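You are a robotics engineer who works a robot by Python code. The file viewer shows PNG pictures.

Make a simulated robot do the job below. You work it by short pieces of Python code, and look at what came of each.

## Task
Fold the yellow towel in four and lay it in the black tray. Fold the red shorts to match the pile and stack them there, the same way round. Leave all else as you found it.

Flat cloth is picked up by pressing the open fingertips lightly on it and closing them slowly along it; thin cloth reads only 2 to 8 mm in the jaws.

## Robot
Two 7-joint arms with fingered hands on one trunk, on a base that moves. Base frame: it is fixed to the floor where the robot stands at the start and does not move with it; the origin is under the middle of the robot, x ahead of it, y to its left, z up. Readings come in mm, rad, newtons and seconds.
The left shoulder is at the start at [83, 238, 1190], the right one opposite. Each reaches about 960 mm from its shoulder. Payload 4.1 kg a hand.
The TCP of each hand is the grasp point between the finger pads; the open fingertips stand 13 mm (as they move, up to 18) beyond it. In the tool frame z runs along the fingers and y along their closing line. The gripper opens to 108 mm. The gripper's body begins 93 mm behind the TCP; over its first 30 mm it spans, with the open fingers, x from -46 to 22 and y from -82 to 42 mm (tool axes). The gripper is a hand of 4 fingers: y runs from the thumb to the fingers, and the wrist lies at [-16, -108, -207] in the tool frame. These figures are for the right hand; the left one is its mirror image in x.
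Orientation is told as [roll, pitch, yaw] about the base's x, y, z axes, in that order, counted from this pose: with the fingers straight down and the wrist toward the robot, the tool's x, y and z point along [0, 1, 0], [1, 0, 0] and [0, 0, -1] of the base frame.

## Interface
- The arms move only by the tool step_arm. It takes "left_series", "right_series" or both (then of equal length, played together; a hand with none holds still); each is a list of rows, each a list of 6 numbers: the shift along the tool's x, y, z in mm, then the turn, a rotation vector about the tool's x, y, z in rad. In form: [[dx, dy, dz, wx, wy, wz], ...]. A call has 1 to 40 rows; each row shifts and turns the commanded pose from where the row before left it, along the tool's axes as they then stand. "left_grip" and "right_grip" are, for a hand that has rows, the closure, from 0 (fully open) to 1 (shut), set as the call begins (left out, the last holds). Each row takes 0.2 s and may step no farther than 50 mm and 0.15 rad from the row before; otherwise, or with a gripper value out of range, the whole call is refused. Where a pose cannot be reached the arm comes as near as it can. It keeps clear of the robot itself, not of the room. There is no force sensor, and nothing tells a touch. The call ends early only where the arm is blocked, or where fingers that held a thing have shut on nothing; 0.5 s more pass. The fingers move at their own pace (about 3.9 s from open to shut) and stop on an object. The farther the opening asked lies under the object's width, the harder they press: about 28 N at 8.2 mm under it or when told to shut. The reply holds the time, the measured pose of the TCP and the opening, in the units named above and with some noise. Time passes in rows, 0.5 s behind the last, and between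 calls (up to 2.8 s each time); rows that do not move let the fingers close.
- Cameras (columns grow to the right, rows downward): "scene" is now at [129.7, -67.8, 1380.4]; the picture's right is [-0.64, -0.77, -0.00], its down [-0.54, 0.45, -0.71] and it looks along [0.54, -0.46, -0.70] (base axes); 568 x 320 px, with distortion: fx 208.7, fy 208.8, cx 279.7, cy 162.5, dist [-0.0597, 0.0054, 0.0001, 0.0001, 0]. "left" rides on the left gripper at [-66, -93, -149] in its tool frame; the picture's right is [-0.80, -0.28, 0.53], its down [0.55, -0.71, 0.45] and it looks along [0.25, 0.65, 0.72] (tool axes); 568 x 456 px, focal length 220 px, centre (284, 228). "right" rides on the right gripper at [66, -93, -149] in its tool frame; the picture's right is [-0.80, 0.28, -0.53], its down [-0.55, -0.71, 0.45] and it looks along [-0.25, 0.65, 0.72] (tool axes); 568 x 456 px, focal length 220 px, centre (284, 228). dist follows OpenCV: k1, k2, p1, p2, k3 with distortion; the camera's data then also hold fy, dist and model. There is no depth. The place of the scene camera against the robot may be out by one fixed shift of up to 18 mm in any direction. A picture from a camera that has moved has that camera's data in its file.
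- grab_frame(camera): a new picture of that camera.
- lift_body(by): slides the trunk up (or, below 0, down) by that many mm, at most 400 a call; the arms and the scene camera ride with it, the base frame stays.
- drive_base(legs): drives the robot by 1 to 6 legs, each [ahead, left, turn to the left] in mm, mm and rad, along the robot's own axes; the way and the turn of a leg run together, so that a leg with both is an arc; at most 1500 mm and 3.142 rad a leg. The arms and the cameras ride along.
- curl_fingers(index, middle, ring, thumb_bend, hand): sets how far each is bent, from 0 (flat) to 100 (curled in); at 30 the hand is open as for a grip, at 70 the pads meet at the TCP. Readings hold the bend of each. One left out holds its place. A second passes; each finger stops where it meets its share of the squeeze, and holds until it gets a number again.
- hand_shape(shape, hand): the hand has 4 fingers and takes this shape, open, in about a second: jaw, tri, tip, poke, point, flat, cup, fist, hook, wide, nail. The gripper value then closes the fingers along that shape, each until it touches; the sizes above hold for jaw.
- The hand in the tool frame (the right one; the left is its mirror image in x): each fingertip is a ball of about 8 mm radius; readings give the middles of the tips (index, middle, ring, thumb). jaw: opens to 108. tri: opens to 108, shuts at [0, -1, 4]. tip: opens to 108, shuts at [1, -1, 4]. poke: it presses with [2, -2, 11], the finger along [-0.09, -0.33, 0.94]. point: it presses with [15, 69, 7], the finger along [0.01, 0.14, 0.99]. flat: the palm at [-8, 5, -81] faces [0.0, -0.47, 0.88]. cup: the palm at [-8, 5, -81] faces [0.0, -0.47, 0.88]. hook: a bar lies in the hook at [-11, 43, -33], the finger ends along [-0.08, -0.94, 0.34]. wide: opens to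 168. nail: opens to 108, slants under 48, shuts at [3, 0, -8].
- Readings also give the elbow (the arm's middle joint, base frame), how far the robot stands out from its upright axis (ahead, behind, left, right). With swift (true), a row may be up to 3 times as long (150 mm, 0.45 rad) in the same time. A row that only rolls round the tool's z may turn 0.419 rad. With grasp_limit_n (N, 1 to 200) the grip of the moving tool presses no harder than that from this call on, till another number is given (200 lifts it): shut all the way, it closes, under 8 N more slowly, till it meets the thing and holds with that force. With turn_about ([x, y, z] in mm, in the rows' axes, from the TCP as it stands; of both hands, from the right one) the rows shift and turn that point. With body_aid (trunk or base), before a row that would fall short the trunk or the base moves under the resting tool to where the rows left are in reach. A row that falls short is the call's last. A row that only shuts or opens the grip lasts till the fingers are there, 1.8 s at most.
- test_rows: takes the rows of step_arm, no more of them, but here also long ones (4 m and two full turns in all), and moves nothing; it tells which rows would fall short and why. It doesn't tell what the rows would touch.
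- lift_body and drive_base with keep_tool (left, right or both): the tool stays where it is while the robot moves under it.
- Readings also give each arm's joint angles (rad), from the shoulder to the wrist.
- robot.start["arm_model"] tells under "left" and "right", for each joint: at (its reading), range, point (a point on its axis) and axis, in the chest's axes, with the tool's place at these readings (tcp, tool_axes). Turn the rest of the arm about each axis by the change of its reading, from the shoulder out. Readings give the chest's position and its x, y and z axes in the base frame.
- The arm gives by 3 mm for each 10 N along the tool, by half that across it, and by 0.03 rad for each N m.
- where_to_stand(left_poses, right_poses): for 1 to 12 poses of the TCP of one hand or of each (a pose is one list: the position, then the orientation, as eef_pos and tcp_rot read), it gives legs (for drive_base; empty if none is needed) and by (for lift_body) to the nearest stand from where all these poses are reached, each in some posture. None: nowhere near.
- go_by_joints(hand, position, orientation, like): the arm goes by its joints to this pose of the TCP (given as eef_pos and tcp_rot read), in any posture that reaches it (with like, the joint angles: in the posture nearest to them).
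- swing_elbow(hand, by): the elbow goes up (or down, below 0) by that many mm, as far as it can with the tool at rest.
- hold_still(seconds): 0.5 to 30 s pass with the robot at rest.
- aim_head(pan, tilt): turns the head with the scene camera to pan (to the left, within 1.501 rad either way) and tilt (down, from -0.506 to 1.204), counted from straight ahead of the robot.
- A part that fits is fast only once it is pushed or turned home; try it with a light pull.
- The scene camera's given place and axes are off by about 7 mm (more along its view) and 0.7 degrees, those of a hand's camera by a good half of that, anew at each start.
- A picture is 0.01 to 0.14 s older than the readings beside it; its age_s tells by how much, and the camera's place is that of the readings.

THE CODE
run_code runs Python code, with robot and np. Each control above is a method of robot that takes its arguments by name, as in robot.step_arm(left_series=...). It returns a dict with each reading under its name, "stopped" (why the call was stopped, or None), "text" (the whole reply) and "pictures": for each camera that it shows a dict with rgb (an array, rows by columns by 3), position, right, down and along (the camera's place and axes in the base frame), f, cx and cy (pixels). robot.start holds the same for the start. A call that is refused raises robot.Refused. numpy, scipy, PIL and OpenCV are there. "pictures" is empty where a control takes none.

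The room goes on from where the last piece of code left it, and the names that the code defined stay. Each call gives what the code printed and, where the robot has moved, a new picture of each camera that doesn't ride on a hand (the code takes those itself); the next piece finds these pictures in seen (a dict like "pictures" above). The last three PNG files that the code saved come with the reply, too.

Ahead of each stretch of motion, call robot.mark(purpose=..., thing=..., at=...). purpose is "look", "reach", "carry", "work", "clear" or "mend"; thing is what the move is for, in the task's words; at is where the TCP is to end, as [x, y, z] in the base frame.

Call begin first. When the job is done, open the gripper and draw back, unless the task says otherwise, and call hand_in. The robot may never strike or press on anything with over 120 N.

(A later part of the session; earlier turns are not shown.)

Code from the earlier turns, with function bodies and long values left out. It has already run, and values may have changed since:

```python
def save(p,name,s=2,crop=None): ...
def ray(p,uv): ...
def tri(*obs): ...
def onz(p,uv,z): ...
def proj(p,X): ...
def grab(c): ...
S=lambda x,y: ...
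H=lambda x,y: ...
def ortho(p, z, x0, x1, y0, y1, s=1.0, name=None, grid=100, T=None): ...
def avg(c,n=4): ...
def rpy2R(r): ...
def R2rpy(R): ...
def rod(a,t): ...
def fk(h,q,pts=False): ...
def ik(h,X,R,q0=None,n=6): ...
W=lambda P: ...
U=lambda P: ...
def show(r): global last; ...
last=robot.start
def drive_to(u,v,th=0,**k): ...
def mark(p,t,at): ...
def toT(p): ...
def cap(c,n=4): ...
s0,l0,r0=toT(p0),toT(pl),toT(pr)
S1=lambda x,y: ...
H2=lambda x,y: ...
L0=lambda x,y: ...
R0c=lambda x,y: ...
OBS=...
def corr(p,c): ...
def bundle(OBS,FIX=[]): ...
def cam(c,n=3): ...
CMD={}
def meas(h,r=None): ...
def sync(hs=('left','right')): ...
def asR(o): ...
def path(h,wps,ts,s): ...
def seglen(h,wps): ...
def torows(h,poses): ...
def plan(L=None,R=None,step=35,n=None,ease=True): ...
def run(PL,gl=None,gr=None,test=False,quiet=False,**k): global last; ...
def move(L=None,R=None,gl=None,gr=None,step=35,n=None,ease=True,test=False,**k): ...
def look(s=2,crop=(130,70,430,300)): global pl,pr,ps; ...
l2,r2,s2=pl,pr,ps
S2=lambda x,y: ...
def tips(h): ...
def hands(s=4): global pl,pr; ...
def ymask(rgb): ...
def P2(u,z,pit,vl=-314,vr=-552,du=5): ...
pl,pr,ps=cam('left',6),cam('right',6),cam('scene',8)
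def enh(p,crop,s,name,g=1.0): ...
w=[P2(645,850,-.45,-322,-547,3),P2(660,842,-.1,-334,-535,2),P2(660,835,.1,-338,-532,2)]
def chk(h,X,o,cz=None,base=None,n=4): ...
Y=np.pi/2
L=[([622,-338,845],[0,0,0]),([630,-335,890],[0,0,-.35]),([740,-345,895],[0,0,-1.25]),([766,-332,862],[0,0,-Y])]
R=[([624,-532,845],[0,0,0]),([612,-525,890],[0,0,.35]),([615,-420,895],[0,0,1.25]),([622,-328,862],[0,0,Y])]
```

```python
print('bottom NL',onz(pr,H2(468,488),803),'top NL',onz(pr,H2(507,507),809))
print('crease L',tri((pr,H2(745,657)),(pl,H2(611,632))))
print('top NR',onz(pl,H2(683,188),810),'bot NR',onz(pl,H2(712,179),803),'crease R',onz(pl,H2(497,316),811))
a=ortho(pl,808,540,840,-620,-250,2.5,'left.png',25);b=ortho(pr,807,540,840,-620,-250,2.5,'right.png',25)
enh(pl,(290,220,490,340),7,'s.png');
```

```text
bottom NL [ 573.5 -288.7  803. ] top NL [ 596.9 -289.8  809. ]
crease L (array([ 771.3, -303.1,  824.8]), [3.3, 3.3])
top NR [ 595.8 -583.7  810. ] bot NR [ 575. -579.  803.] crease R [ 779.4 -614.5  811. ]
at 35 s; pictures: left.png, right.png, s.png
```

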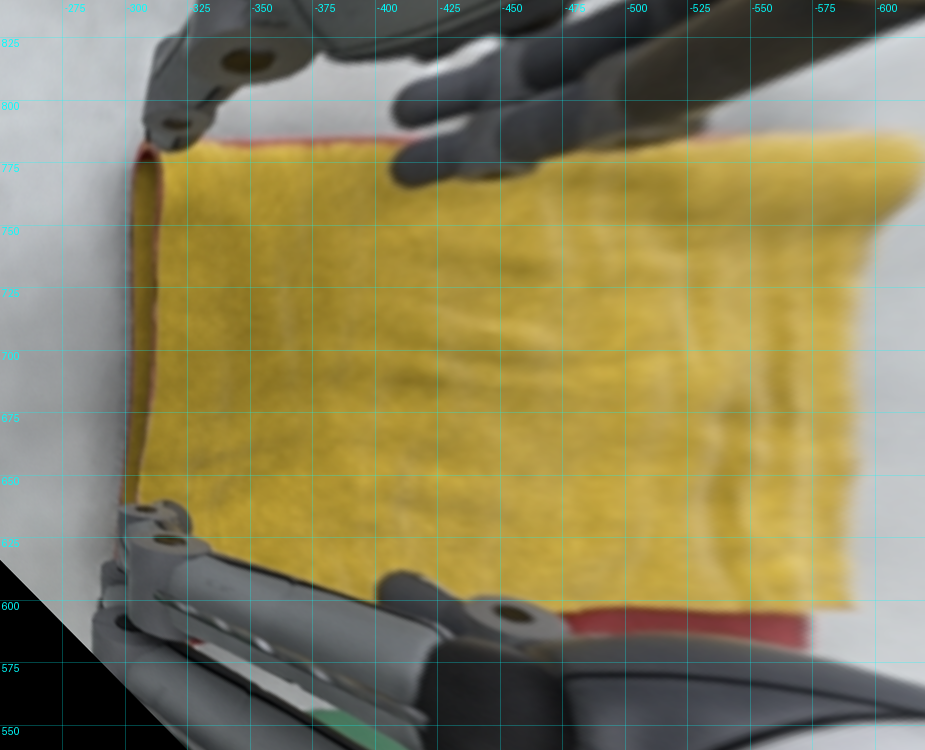

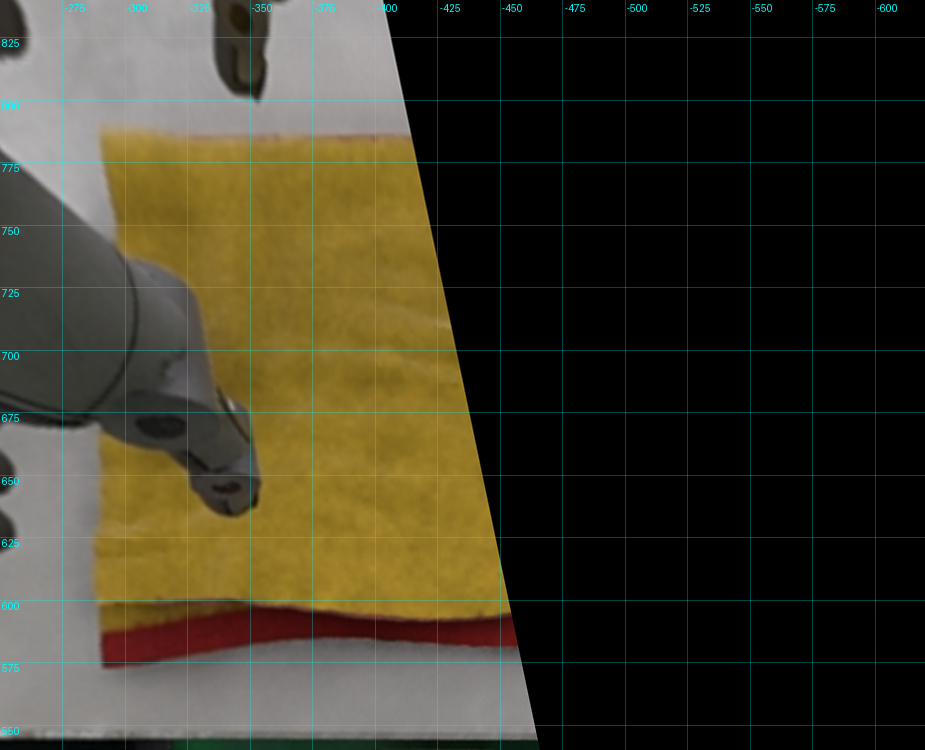

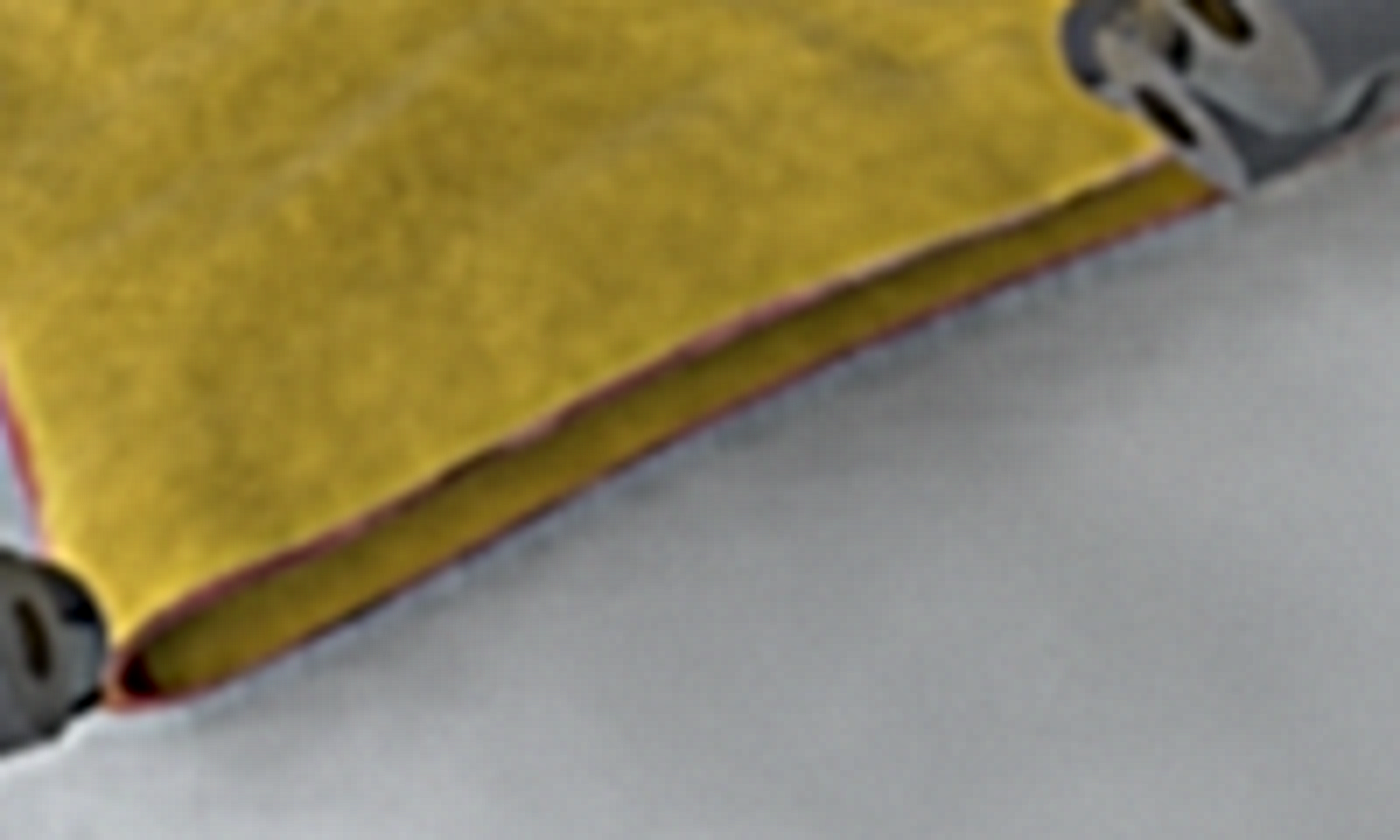

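```python
r=move(L=[([758,-327,813],[0,-.10,-Y])],R=[([619,-319,813],[0,.06,Y])],n=6,gl=.5,gr=.5,quiet=True)
print(tips('left'),tips('right'));hands()
```

```text
err left [-1.   1.2  3.3] [-0.001  0.    -0.001] w 54.0 [50.0, 50.0, 50.0, 50.0]
  err right [-1.   1.7  2. ] [-0.001  0.002 -0.   ] w 54.9 [50.0, 50.0, 50.0, 49.0]
[[ 749.9 -361.1  814.9]
 [ 767.1 -362.   815. ]
 [ 783.9 -360.9  819.2]
 [ 760.6 -291.3  809.2]] [[ 608.8 -282.7  809.1]
 [ 628.1 -282.   808.6]
 [ 644.7 -282.6  812.2]
 [ 621.1 -352.9  814.4]]
at 37 s; pictures: scene, h.png
```

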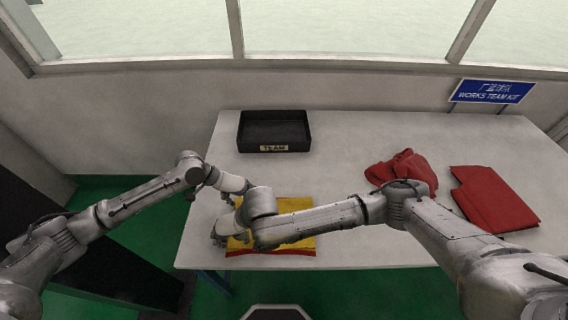

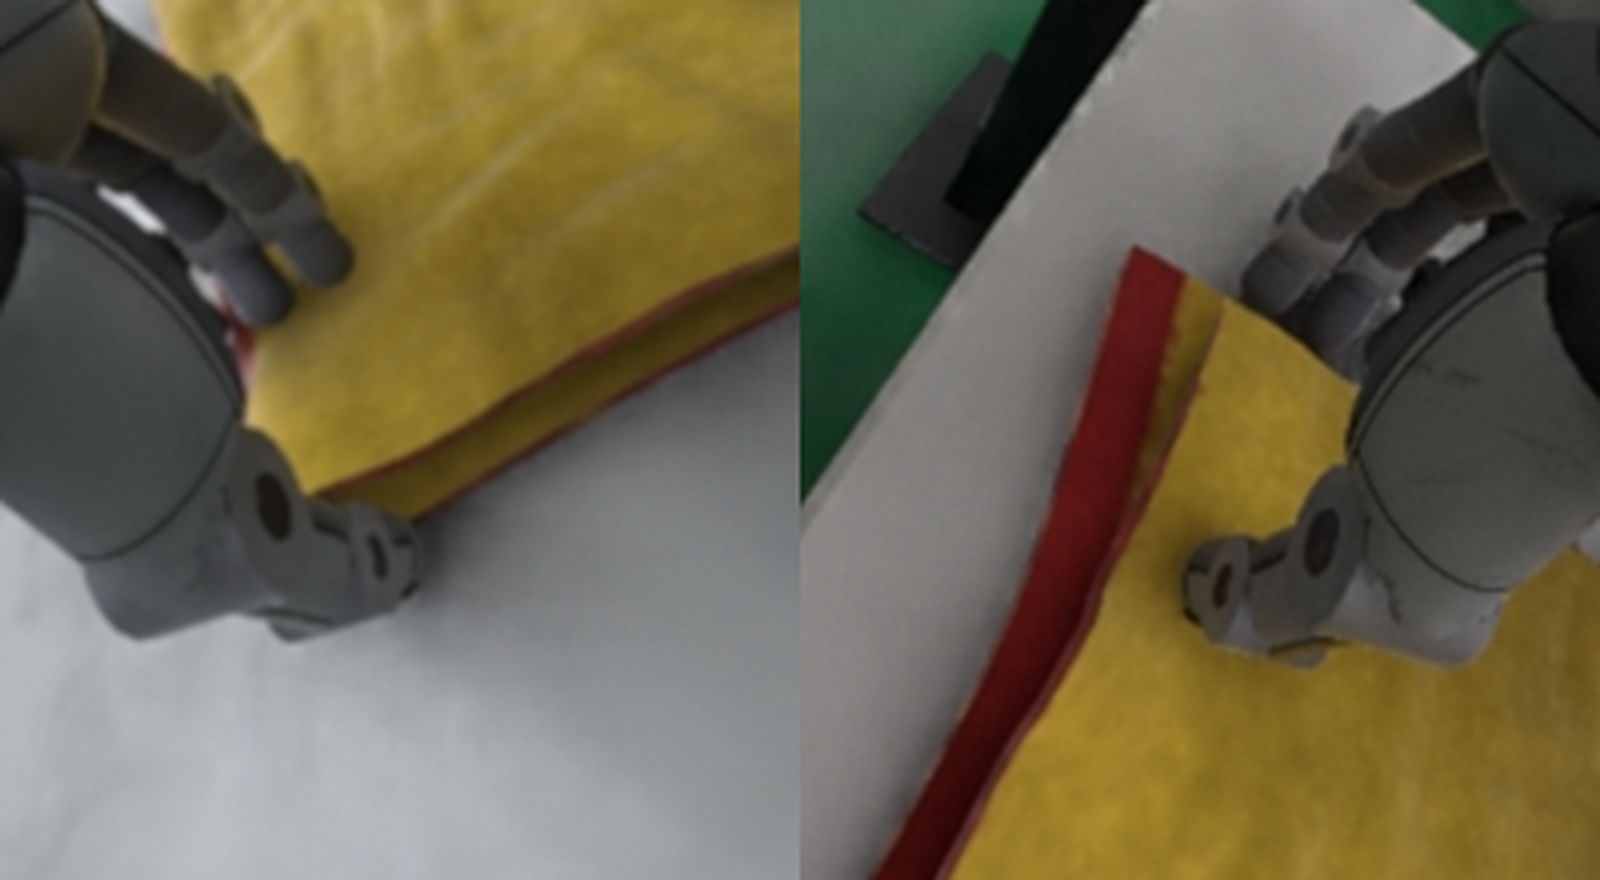

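```python
PL=plan(L=[([758,-327,811.5],[0,-.06,-Y])],R=[([619,-319,811],[0,.02,Y])],n=2)
for h in PL: PL[h]+= [PL[h][-1]]*9
r=run(PL,gl=1,gr=1,quiet=True)
print(tips('left'),tips('right'));hands();ps=cam('scene');save(pl,'left.png',2)
ortho(ps,808,520,900,-700,-170,2,'s.png',50);
```

```text
err left [-1.2 -0.6  5.4] [-0.008 -0.003  0.   ] w 3.3 [68.0, 68.0, 71.0, 69.0]
  err right [-0.7  1.   4.1] [-0.008 -0.002  0.004] w 6.0 [72.0, 72.0, 71.0, 57.0]
[[ 748.8 -337.5  812. ]
 [ 765.8 -338.6  813.8]
 [ 784.  -330.5  817.2]
 [ 757.  -315.8  812. ]] [[ 611.  -320.1  812.4]
 [ 629.1 -319.3  813.2]
 [ 646.5 -316.2  814.3]
 [ 619.3 -340.2  813.7]]
at 40 s; pictures: scene, h.png, left.png, s.png
```

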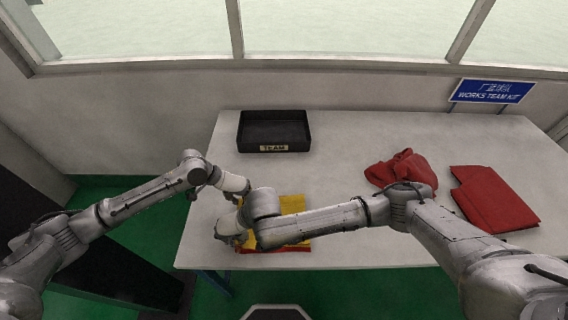

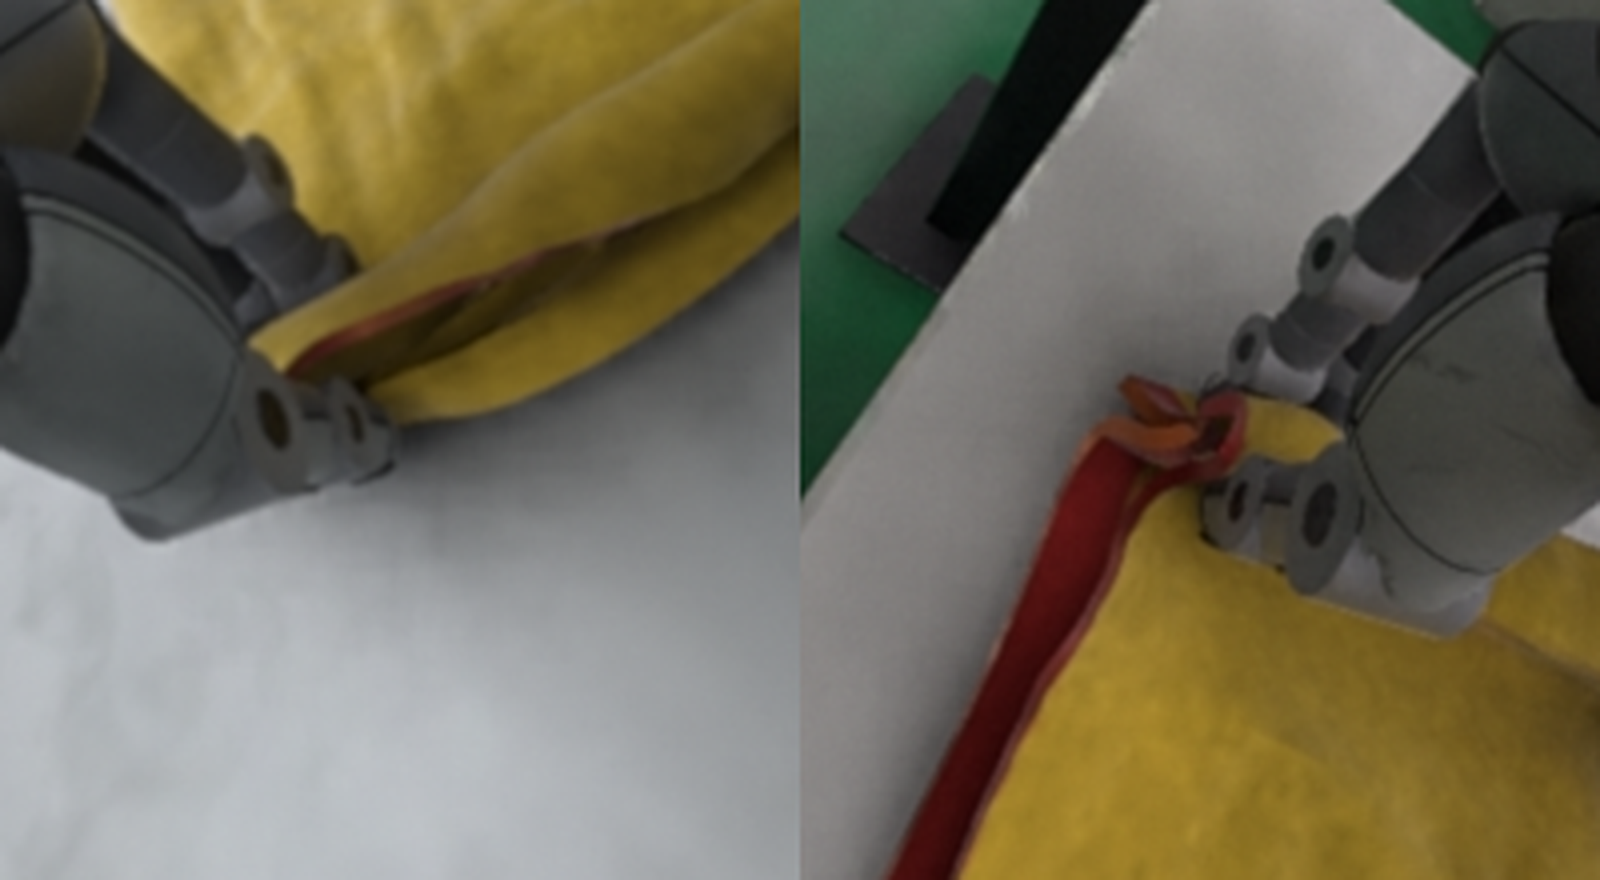

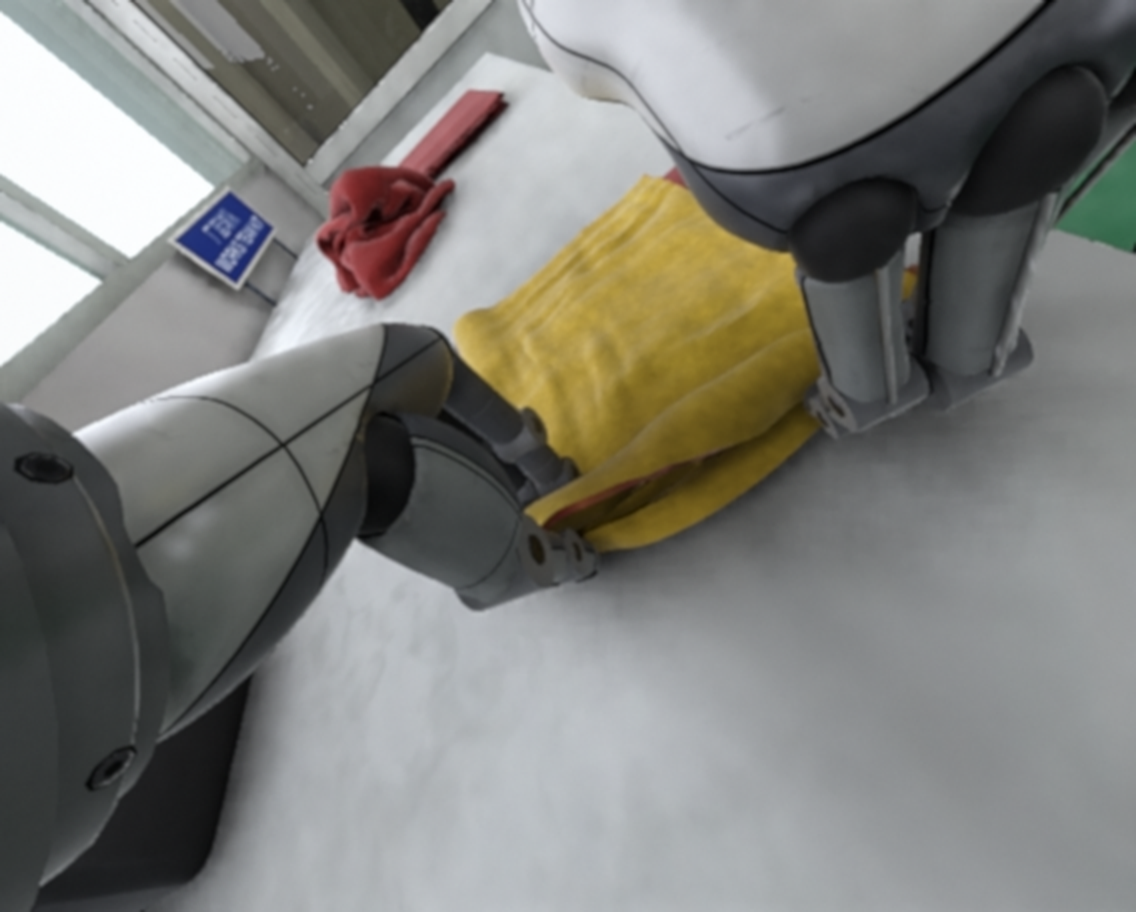

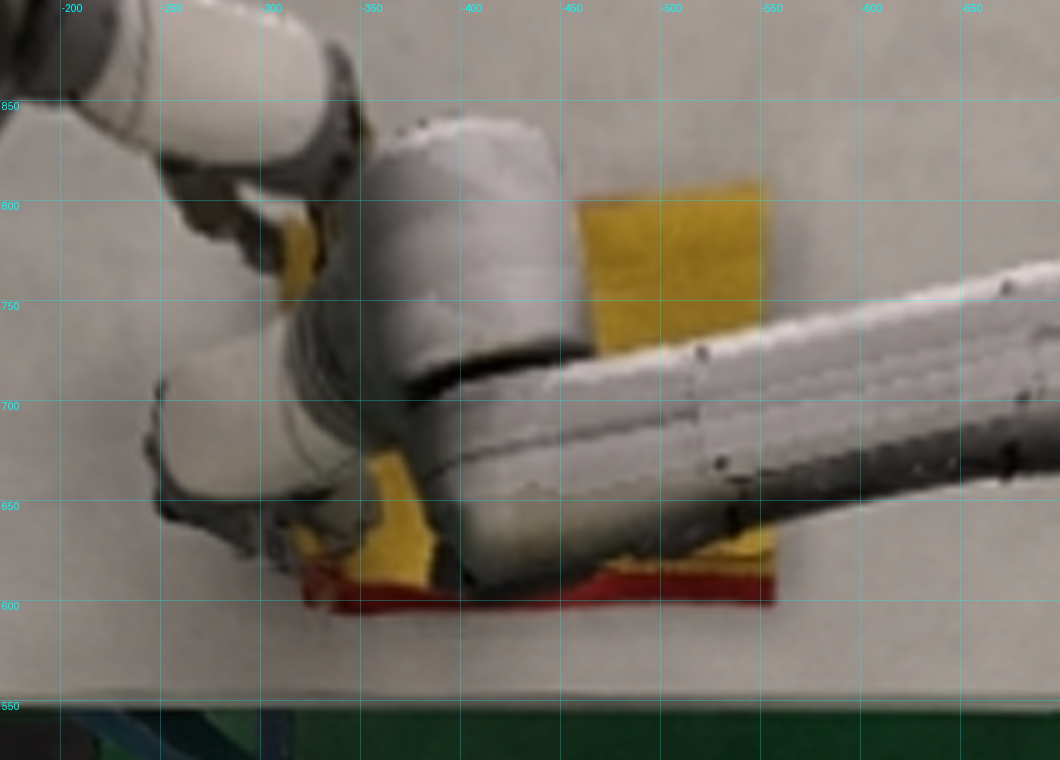

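```python
LOG=[]
_cam0=cam
def cam(c,n=3):
    q=_cam0(c,n);LOG.append((c,last['t'],q));return q
MOUNT={}
for h,p in (('left',pl['raw']),('right',pr['raw'])):
    X,R=meas(h);MOUNT[h]=dict(position=R.T@(p['position']-X),**{k:R.T@p[k] for k in ['right','down','along']})
    print(MOUNT[h])
def mkcam(h,X,o):
    R=rpy2R(o);m=MOUNT[h]
    return dict(position=np.array(X)+R@m['position'],f=219.7,cx=284.,cy=228.,**{k:R@m[k] for k in ['right','down','along']})
l3=mkcam('left',[764.7,-330.2,863.2],[-.002,-.002,-1.57]);r3=mkcam('right',[621.1,-327,863],[.003,0,1.57])
lB=mkcam('left',[658.9,-337.6,835.8],[-.004,.101,0]);rB=mkcam('right',[661.2,-530,835.5],[-.002,.101,.002])
lA=mkcam('left',[659.2,-314.3,840.8],[-.003,-.745,.003]);rA=mkcam('right',[663,-553.8,841.3],[-.001,-.752,-.003])
OBS['tabNL']+=[('r',r3,H2(520,324))]
OBS['botNL2']=[('r',r3,H2(468,488)),('l',lB,H2(579,789)),('l',lA,H2(521,800))]
OBS['botNR2']=[('l',l3,H2(712,179)),('r',rB,H2(554,792)),('r',rA,H2(606,803))]
OBS['labTR']+=[('l',lB,H2(566,32)),('r',rB,H2(687,169)),('l',lA,H2(745,316)),('r',rA,H2(490,398))]
OBS['labBL']+=[('l',lB,H2(475,178)),('r',rB,H2(556,100)),('l',lA,H2(667,402)),('r',rA,H2(382,362))]
OBS['tabFL']+=[('l',lB,H2(315,217))]
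OBS['tabNR']=[('l',l3,H2(478,27)),('s',s0,S(1256,245))]
a,b=l2['raw'],r2['raw']
def tp(X,o,t): return np.array(X)+rpy2R(o)@np.array(t)
Li=tp([944.6,-312.8,848.6],[0,.002,-.004],[-9,38.3,3.7]);Ri=tp([950.5,-551.5,849.1],[0,.002,-.005],[9,38,3.7])
FIX=[('l',a,H2(560,462),Li),('r',b,H2(82,160),Li),('l',a,H2(1030,115),Ri),('r',b,H2(573,477),Ri),
('l',l3,H2(560,463),np.array([756.2,-367,859])),('r',r3,H2(573,476),np.array([612.2,-290.1,859])),
('l',l3,H2(818,292),np.array([624.7,-363.7,859.8])),('r',r3,H2(790,624),np.array([767.9,-293.7,860.5])),('r',r3,H2(775,766),np.array([756.2,-367,859]))]
CC2=bundle(OBS,FIX)
for k,p,uv,P in FIX: print(k,(proj(corr(p,CC2[k]),P)-uv).round(1))
```

```text
{'position': array([ -66.44155385,  -93.23553634, -148.57804241]), 'right': array([-0.79717073, -0.28176739,  0.53390491]), 'down': array([ 0.54943881, -0.70501705,  0.44827832]), 'along': array([0.25011574, 0.65078812, 0.71692823])}
{'position': array([  66.50851455,  -93.96465178, -148.36074854]), 'right': array([-0.79767709,  0.28262386, -0.53262755]), 'down': array([-0.54890939, -0.70641227,  0.44715051]), 'along': array([-0.24998706,  0.64894912,  0.71861469])}
rms 1.005168601521284
s [ 9.9783  6.7026 -4.7148 -0.0067  0.0086 -0.0022]
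l [ 2.9693  2.8393 -2.1194  0.0002  0.0034  0.0041]
r [-1.573  -2.0625 -8.8519  0.0046 -0.0026  0.0083]
tabNL [ 550.2 -138.2  797.5] [0.7 0.8 1.4]
tabFL [1345.2 -142.7  798.9] [6.5 1.9 3.1]
tabFR [ 1363.4 -1984.6   780.6] [33.2 52.4 21.9]
twFL [ 971.1 -292.1  807.2] [1.3 0.9 1.5]
twFR [ 978.7 -572.6  806.2] [1.1 0.9 1.5]
twSL [ 780.7 -300.6  804.4] [0.9 0.9 1.2]
twSR [ 785.4 -582.5  805.9] [0.9 0.9 1.9]
twNL [ 573.7 -292.5  799.2] [2.1 1.4 3. ]
twNR [ 579.7 -578.3  800.4] [3.  2.  4.4]
trayBNL [1023.1 -282.5  800.8] [3.6 1.4 2.3]
trayBNR [1020.5 -593.8  801.3] [3.1 1.4 2.4]
trayTFR [1235.1 -594.6  869.4] [3.  1.2 1.5]
trayTFL [1241.9 -279.5  867. ] [6.3 2.  2.9]
trayTNR [1017.2 -596.3  869.9] [3.2 1.5 2.1]
labTR [1012.7 -499.2  850. ] [1.1 0.7 1. ]
labBL [1012.2 -378.6  819.3] [1.1 0.7 1.2]
pileWf [  807.1 -1131.3   818.3] [5.7 4.7 8.1]
heapc [ 786.6 -914.6  805.7] [2.7 1.4 4. ]
labTL [1012.7 -378.9  849.4] [1.3 0.8 1.4]
labBR [1013.  -498.9  818.7] [1.1 0.8 1.3]
trayIFL [1232.5 -286.6  808. ] [5.9 2.6 3. ]
trayIFR [1230.3 -588.8  811.2] [6.9 3.4 3.6]
botNL2 [ 576.7 -295.1  808.2] [0.7 1.  0.6]
botNR2 [ 577.4 -569.4  808.4] [0.8 1.1 0.6]
tabNR [  539.8 -1932.9   802. ] [ 3.4 22.2  4.7]
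l [-1.6  0.4]
r [-0.9  1. ]
l [-1.5  2.5]
r [-0.2 -1.8]
l [-1.1  2.7]
r [1.5 0.5]
l [0.7 1.2]
r [1.5 0.1]
r [ 3.3 -0.4]
at 40 s; pictures: none, as the robot has not moved
```

```python
CC=CC2;ZT=800
EL=np.array([0,10.5,12]);ER=np.array([0,-21,10])
def at(E,e,o): return (np.array(E,float)-rpy2R(o)@e,o)
K=[(-358,846,.1,2),(-398,872,.27,6),(-442,877,.43,10),(-482,860,.55,13),(-502,829,.6,14)]
L=[at([758+du,v+1,z+3*t/.6],EL,[0,t,-Y]) for v,z,t,du in K];R=[at([619+du,v,z],ER,[0,-t,Y]) for v,z,t,du in K]
move(L=L,R=R,test=True,step=16)
mark('work','yellow towel',L[-1][0])
r=move(L=L,R=R,step=16)
print(tips('left'),tips('right'));look();ortho(ps,810,520,900,-700,-170,2,'s.png',50);
```

```text
every row is in reach
left fingertips at the last pose, as now bent (base frame): [[704.0, -579.0, 839.0], [724.0, -583.0, 839.0], [741.0, -581.0, 847.0], [716.0, -564.0, 851.0]]
right fingertips at the last pose, as now bent (base frame): [[570.0, -552.0, 846.0], [589.0, -553.0, 846.0], [606.0, -554.0, 850.0], [577.0, -568.0, 836.0]]
stopped None t 44.5 base [ 245.5 -446. ] -0.006 chest [ 248.7 -446.1 1285.1]
left [ 770.2 -498.6  848.7] [-0.002  0.6   -1.572] w 0.0 bend [70.0, 70.0, 72.0, 70.0] q [ 1.    0.23 -1.24  1.59  1.01 -1.56 -0.1 ] elb [ 658.  -205.5 1090. ]
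right [ 631.9 -488.9  849.6] [-0.003 -0.597  1.572] w 0.0 bend [71.0, 71.0, 71.0, 61.0] q [ 0.94  1.   -1.87  2.12  0.96  0.26 -0.21] elb [ 574.6 -953.3 1175. ]
  err left [-1.8  0.5  0.9] [0.    0.002 0.   ] w 0.0 [70.0, 70.0, 72.0, 70.0]
  err right [-1.1  1.4  0.5] [-0.003 -0.002  0.   ] w 0.0 [71.0, 71.0, 71.0, 61.0]
[[ 760.7 -500.   841.1]
 [ 780.9 -502.4  841.8]
 [ 797.4 -498.5  847.9]
 [ 770.4 -486.2  852.2]] [[ 623.1 -485.7  846.9]
 [ 643.3 -485.   845.6]
 [ 660.1 -487.   850. ]
 [ 632.  -502.2  838.2]]
at 45 s; pictures: scene, left.png, right.png, s.png
```

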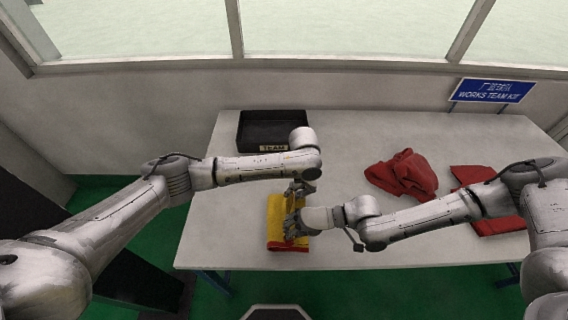

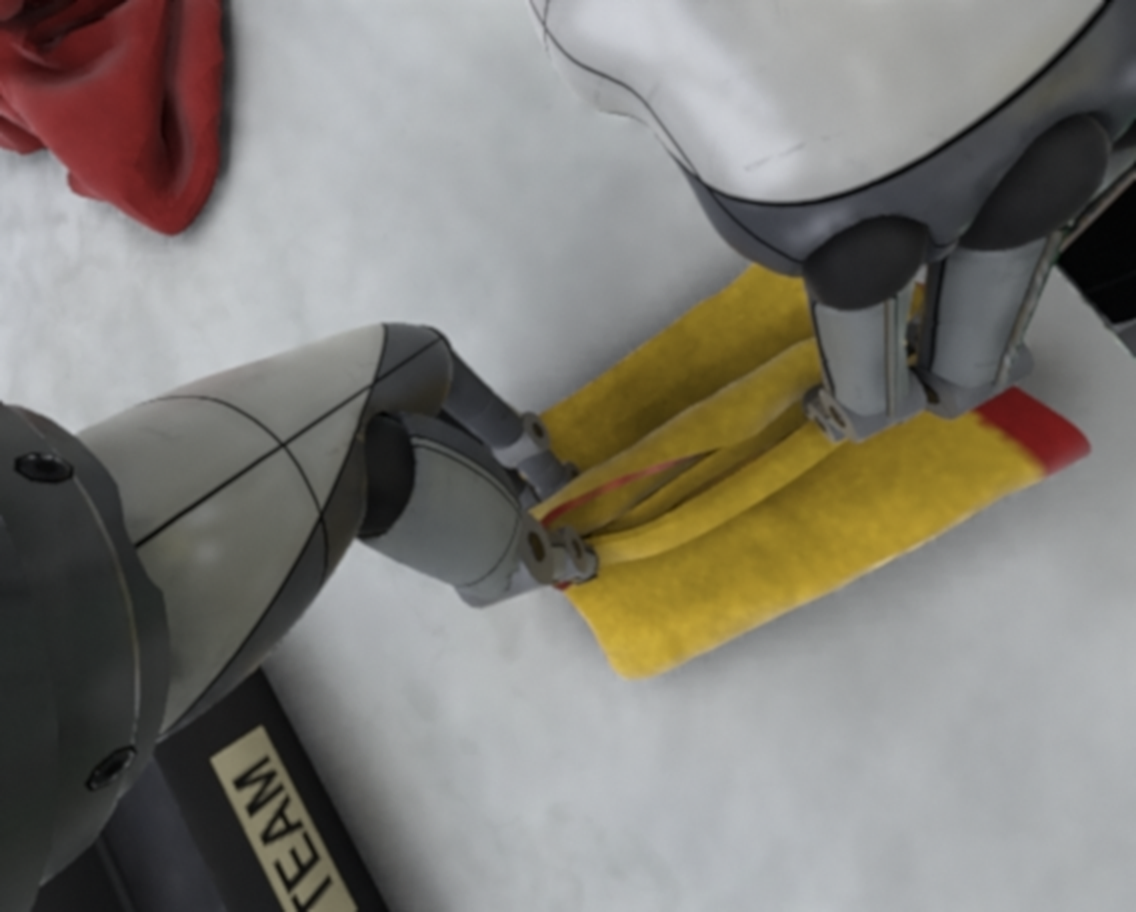

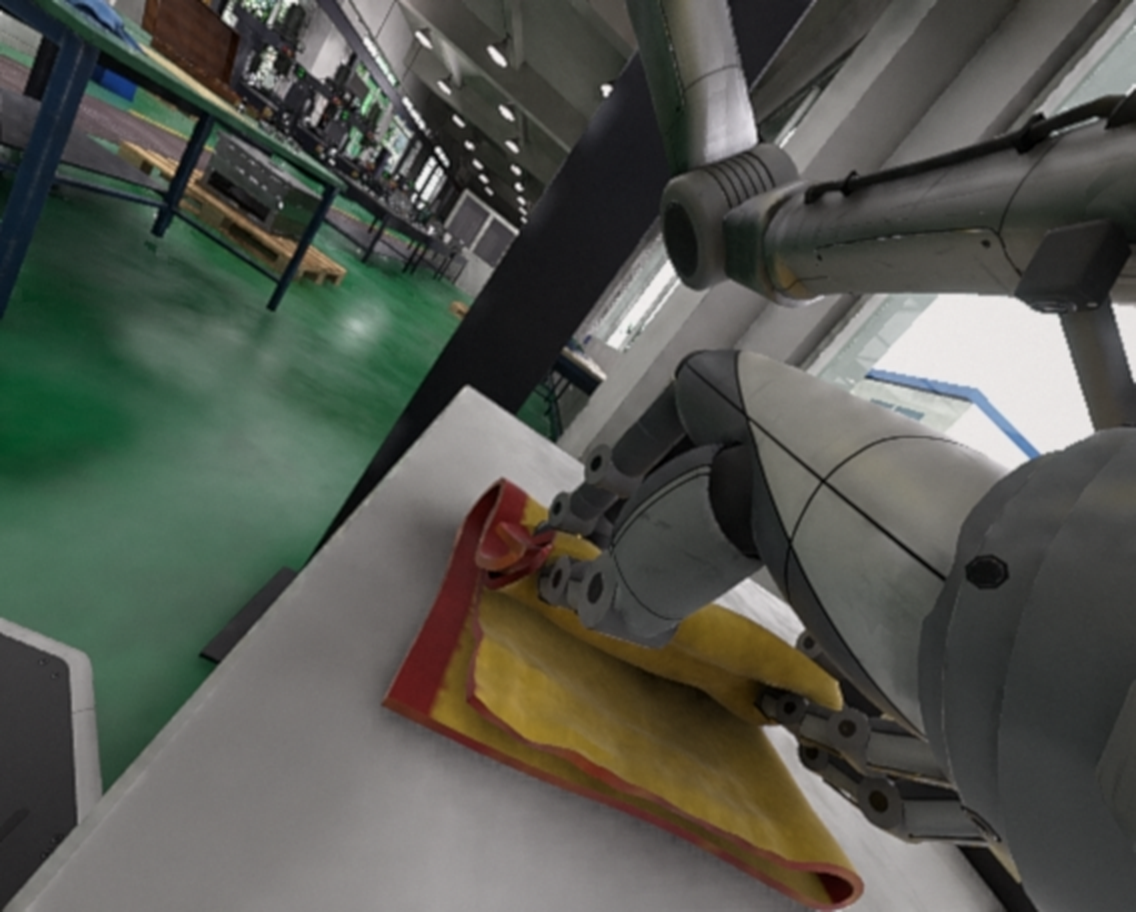

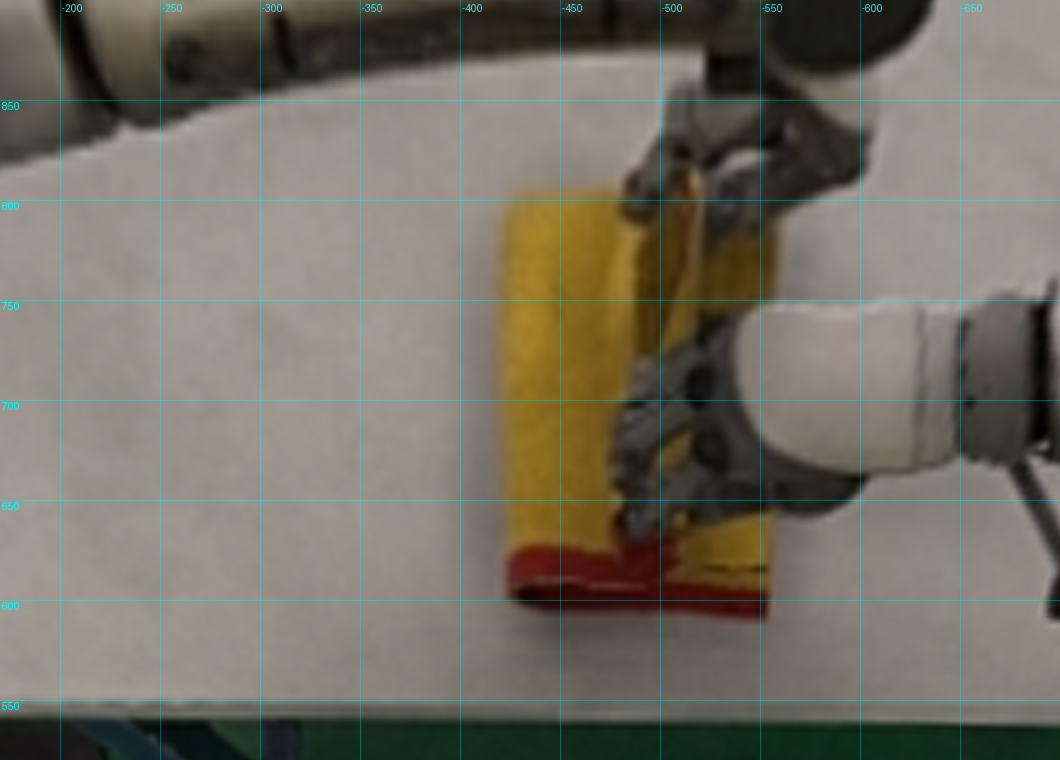

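```python
def rel(h,d,o=None): return (CMD[h][0]+np.array(d,float),o)
mark('clear','yellow towel',rel('left',[0,-45,18])[0])
PL=plan(L=[rel('left',[0,-14,17])],R=[rel('right',[0,-14,18])],n=8,ease=False)
r=run(PL,gl=.42,gr=.42,quiet=True)
print(tips('left'),tips('right'));look();ortho(ps,810,520,900,-700,-170,2,'s.png',50);
```

```text
err left [-1.3  2.   0.7] [0.002 0.002 0.   ] w 63.0 [47.0, 47.0, 47.0, 46.0]
  err right [-1.3  1.7  0.3] [-0.001 -0.002  0.001] w 63.3 [47.0, 47.0, 47.0, 46.0]
[[ 762.7 -540.5  839.3]
 [ 781.4 -540.4  839.9]
 [ 798.2 -543.4  843.3]
 [ 774.8 -477.1  885.7]] [[ 622.8 -468.2  886.4]
 [ 642.  -468.4  885.6]
 [ 659.9 -469.9  889.2]
 [ 635.3 -534.3  842.4]]
at 47 s; pictures: scene, left.png, right.png, s.png
```

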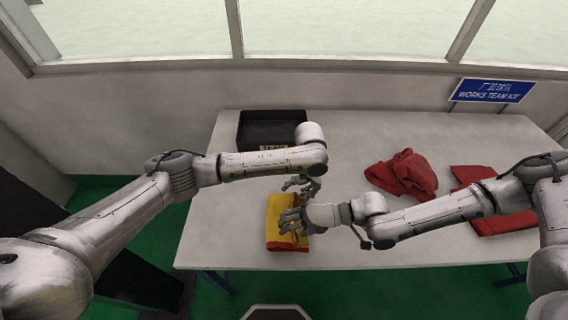

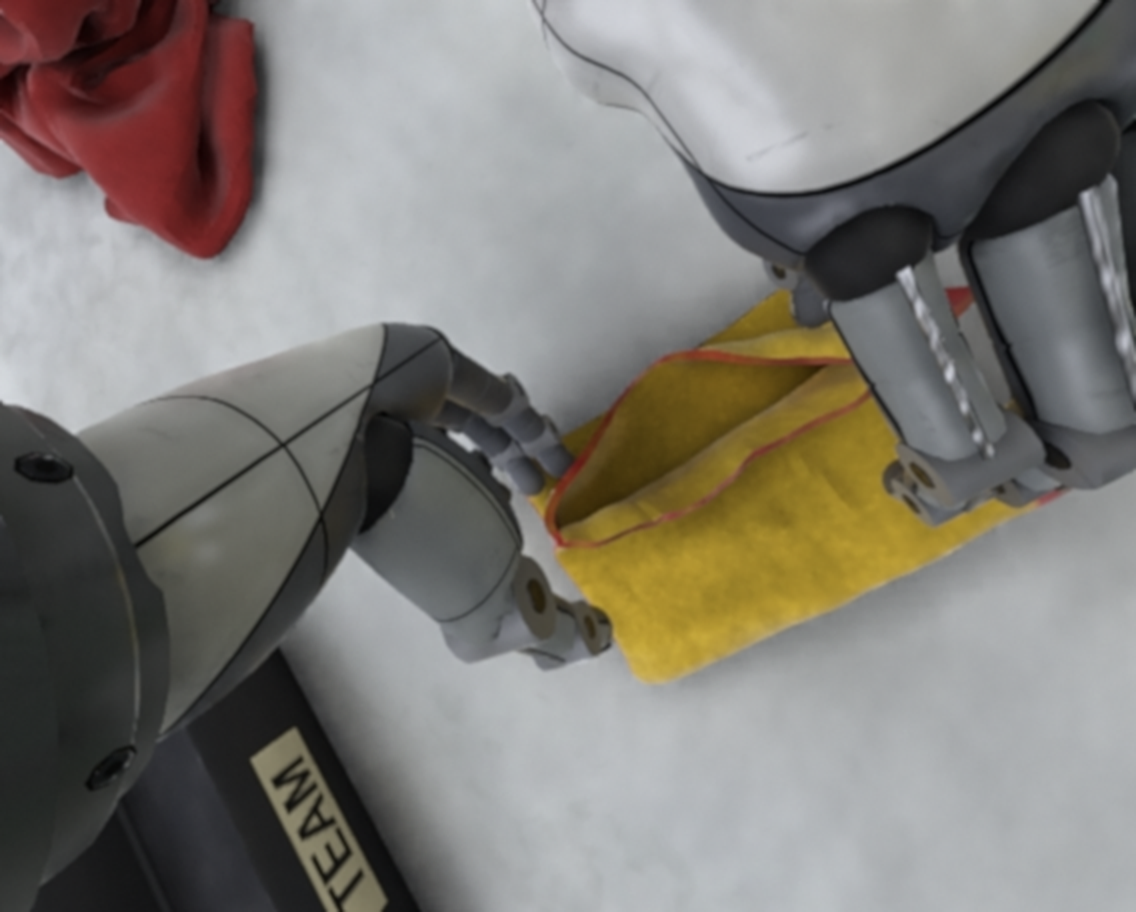

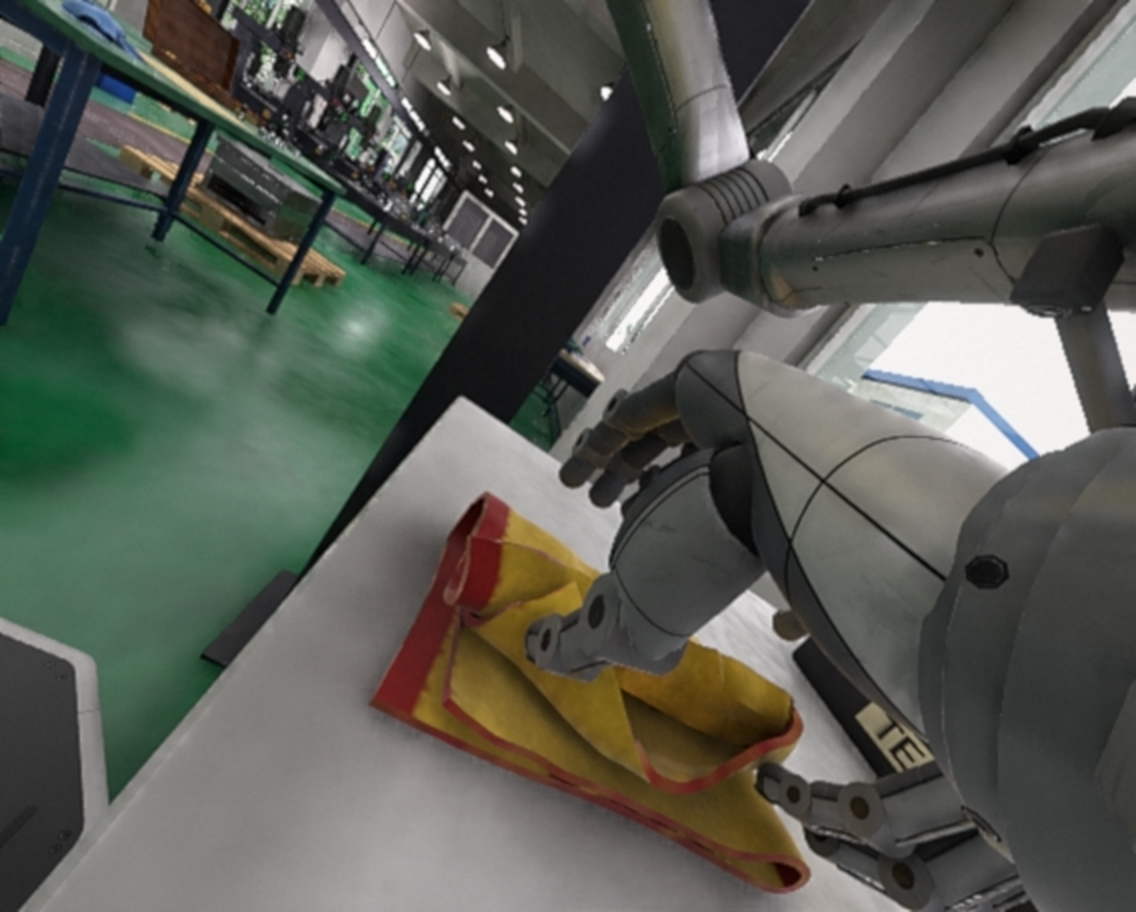

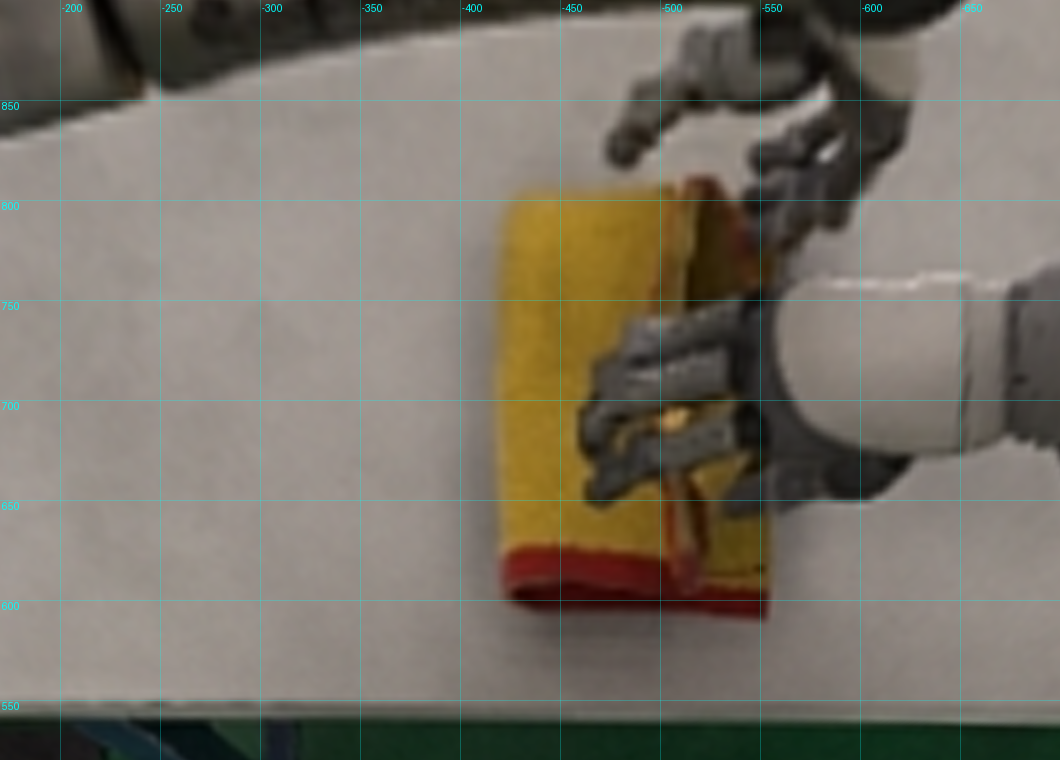

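```python
pl,pr=cam('left',6),cam('right',6)
save(pr,'right.png',6,(180,235,420,450));save(pl,'left.png',6,(250,130,470,350))
```

```text
at 47 s; pictures: right.png, left.png
```

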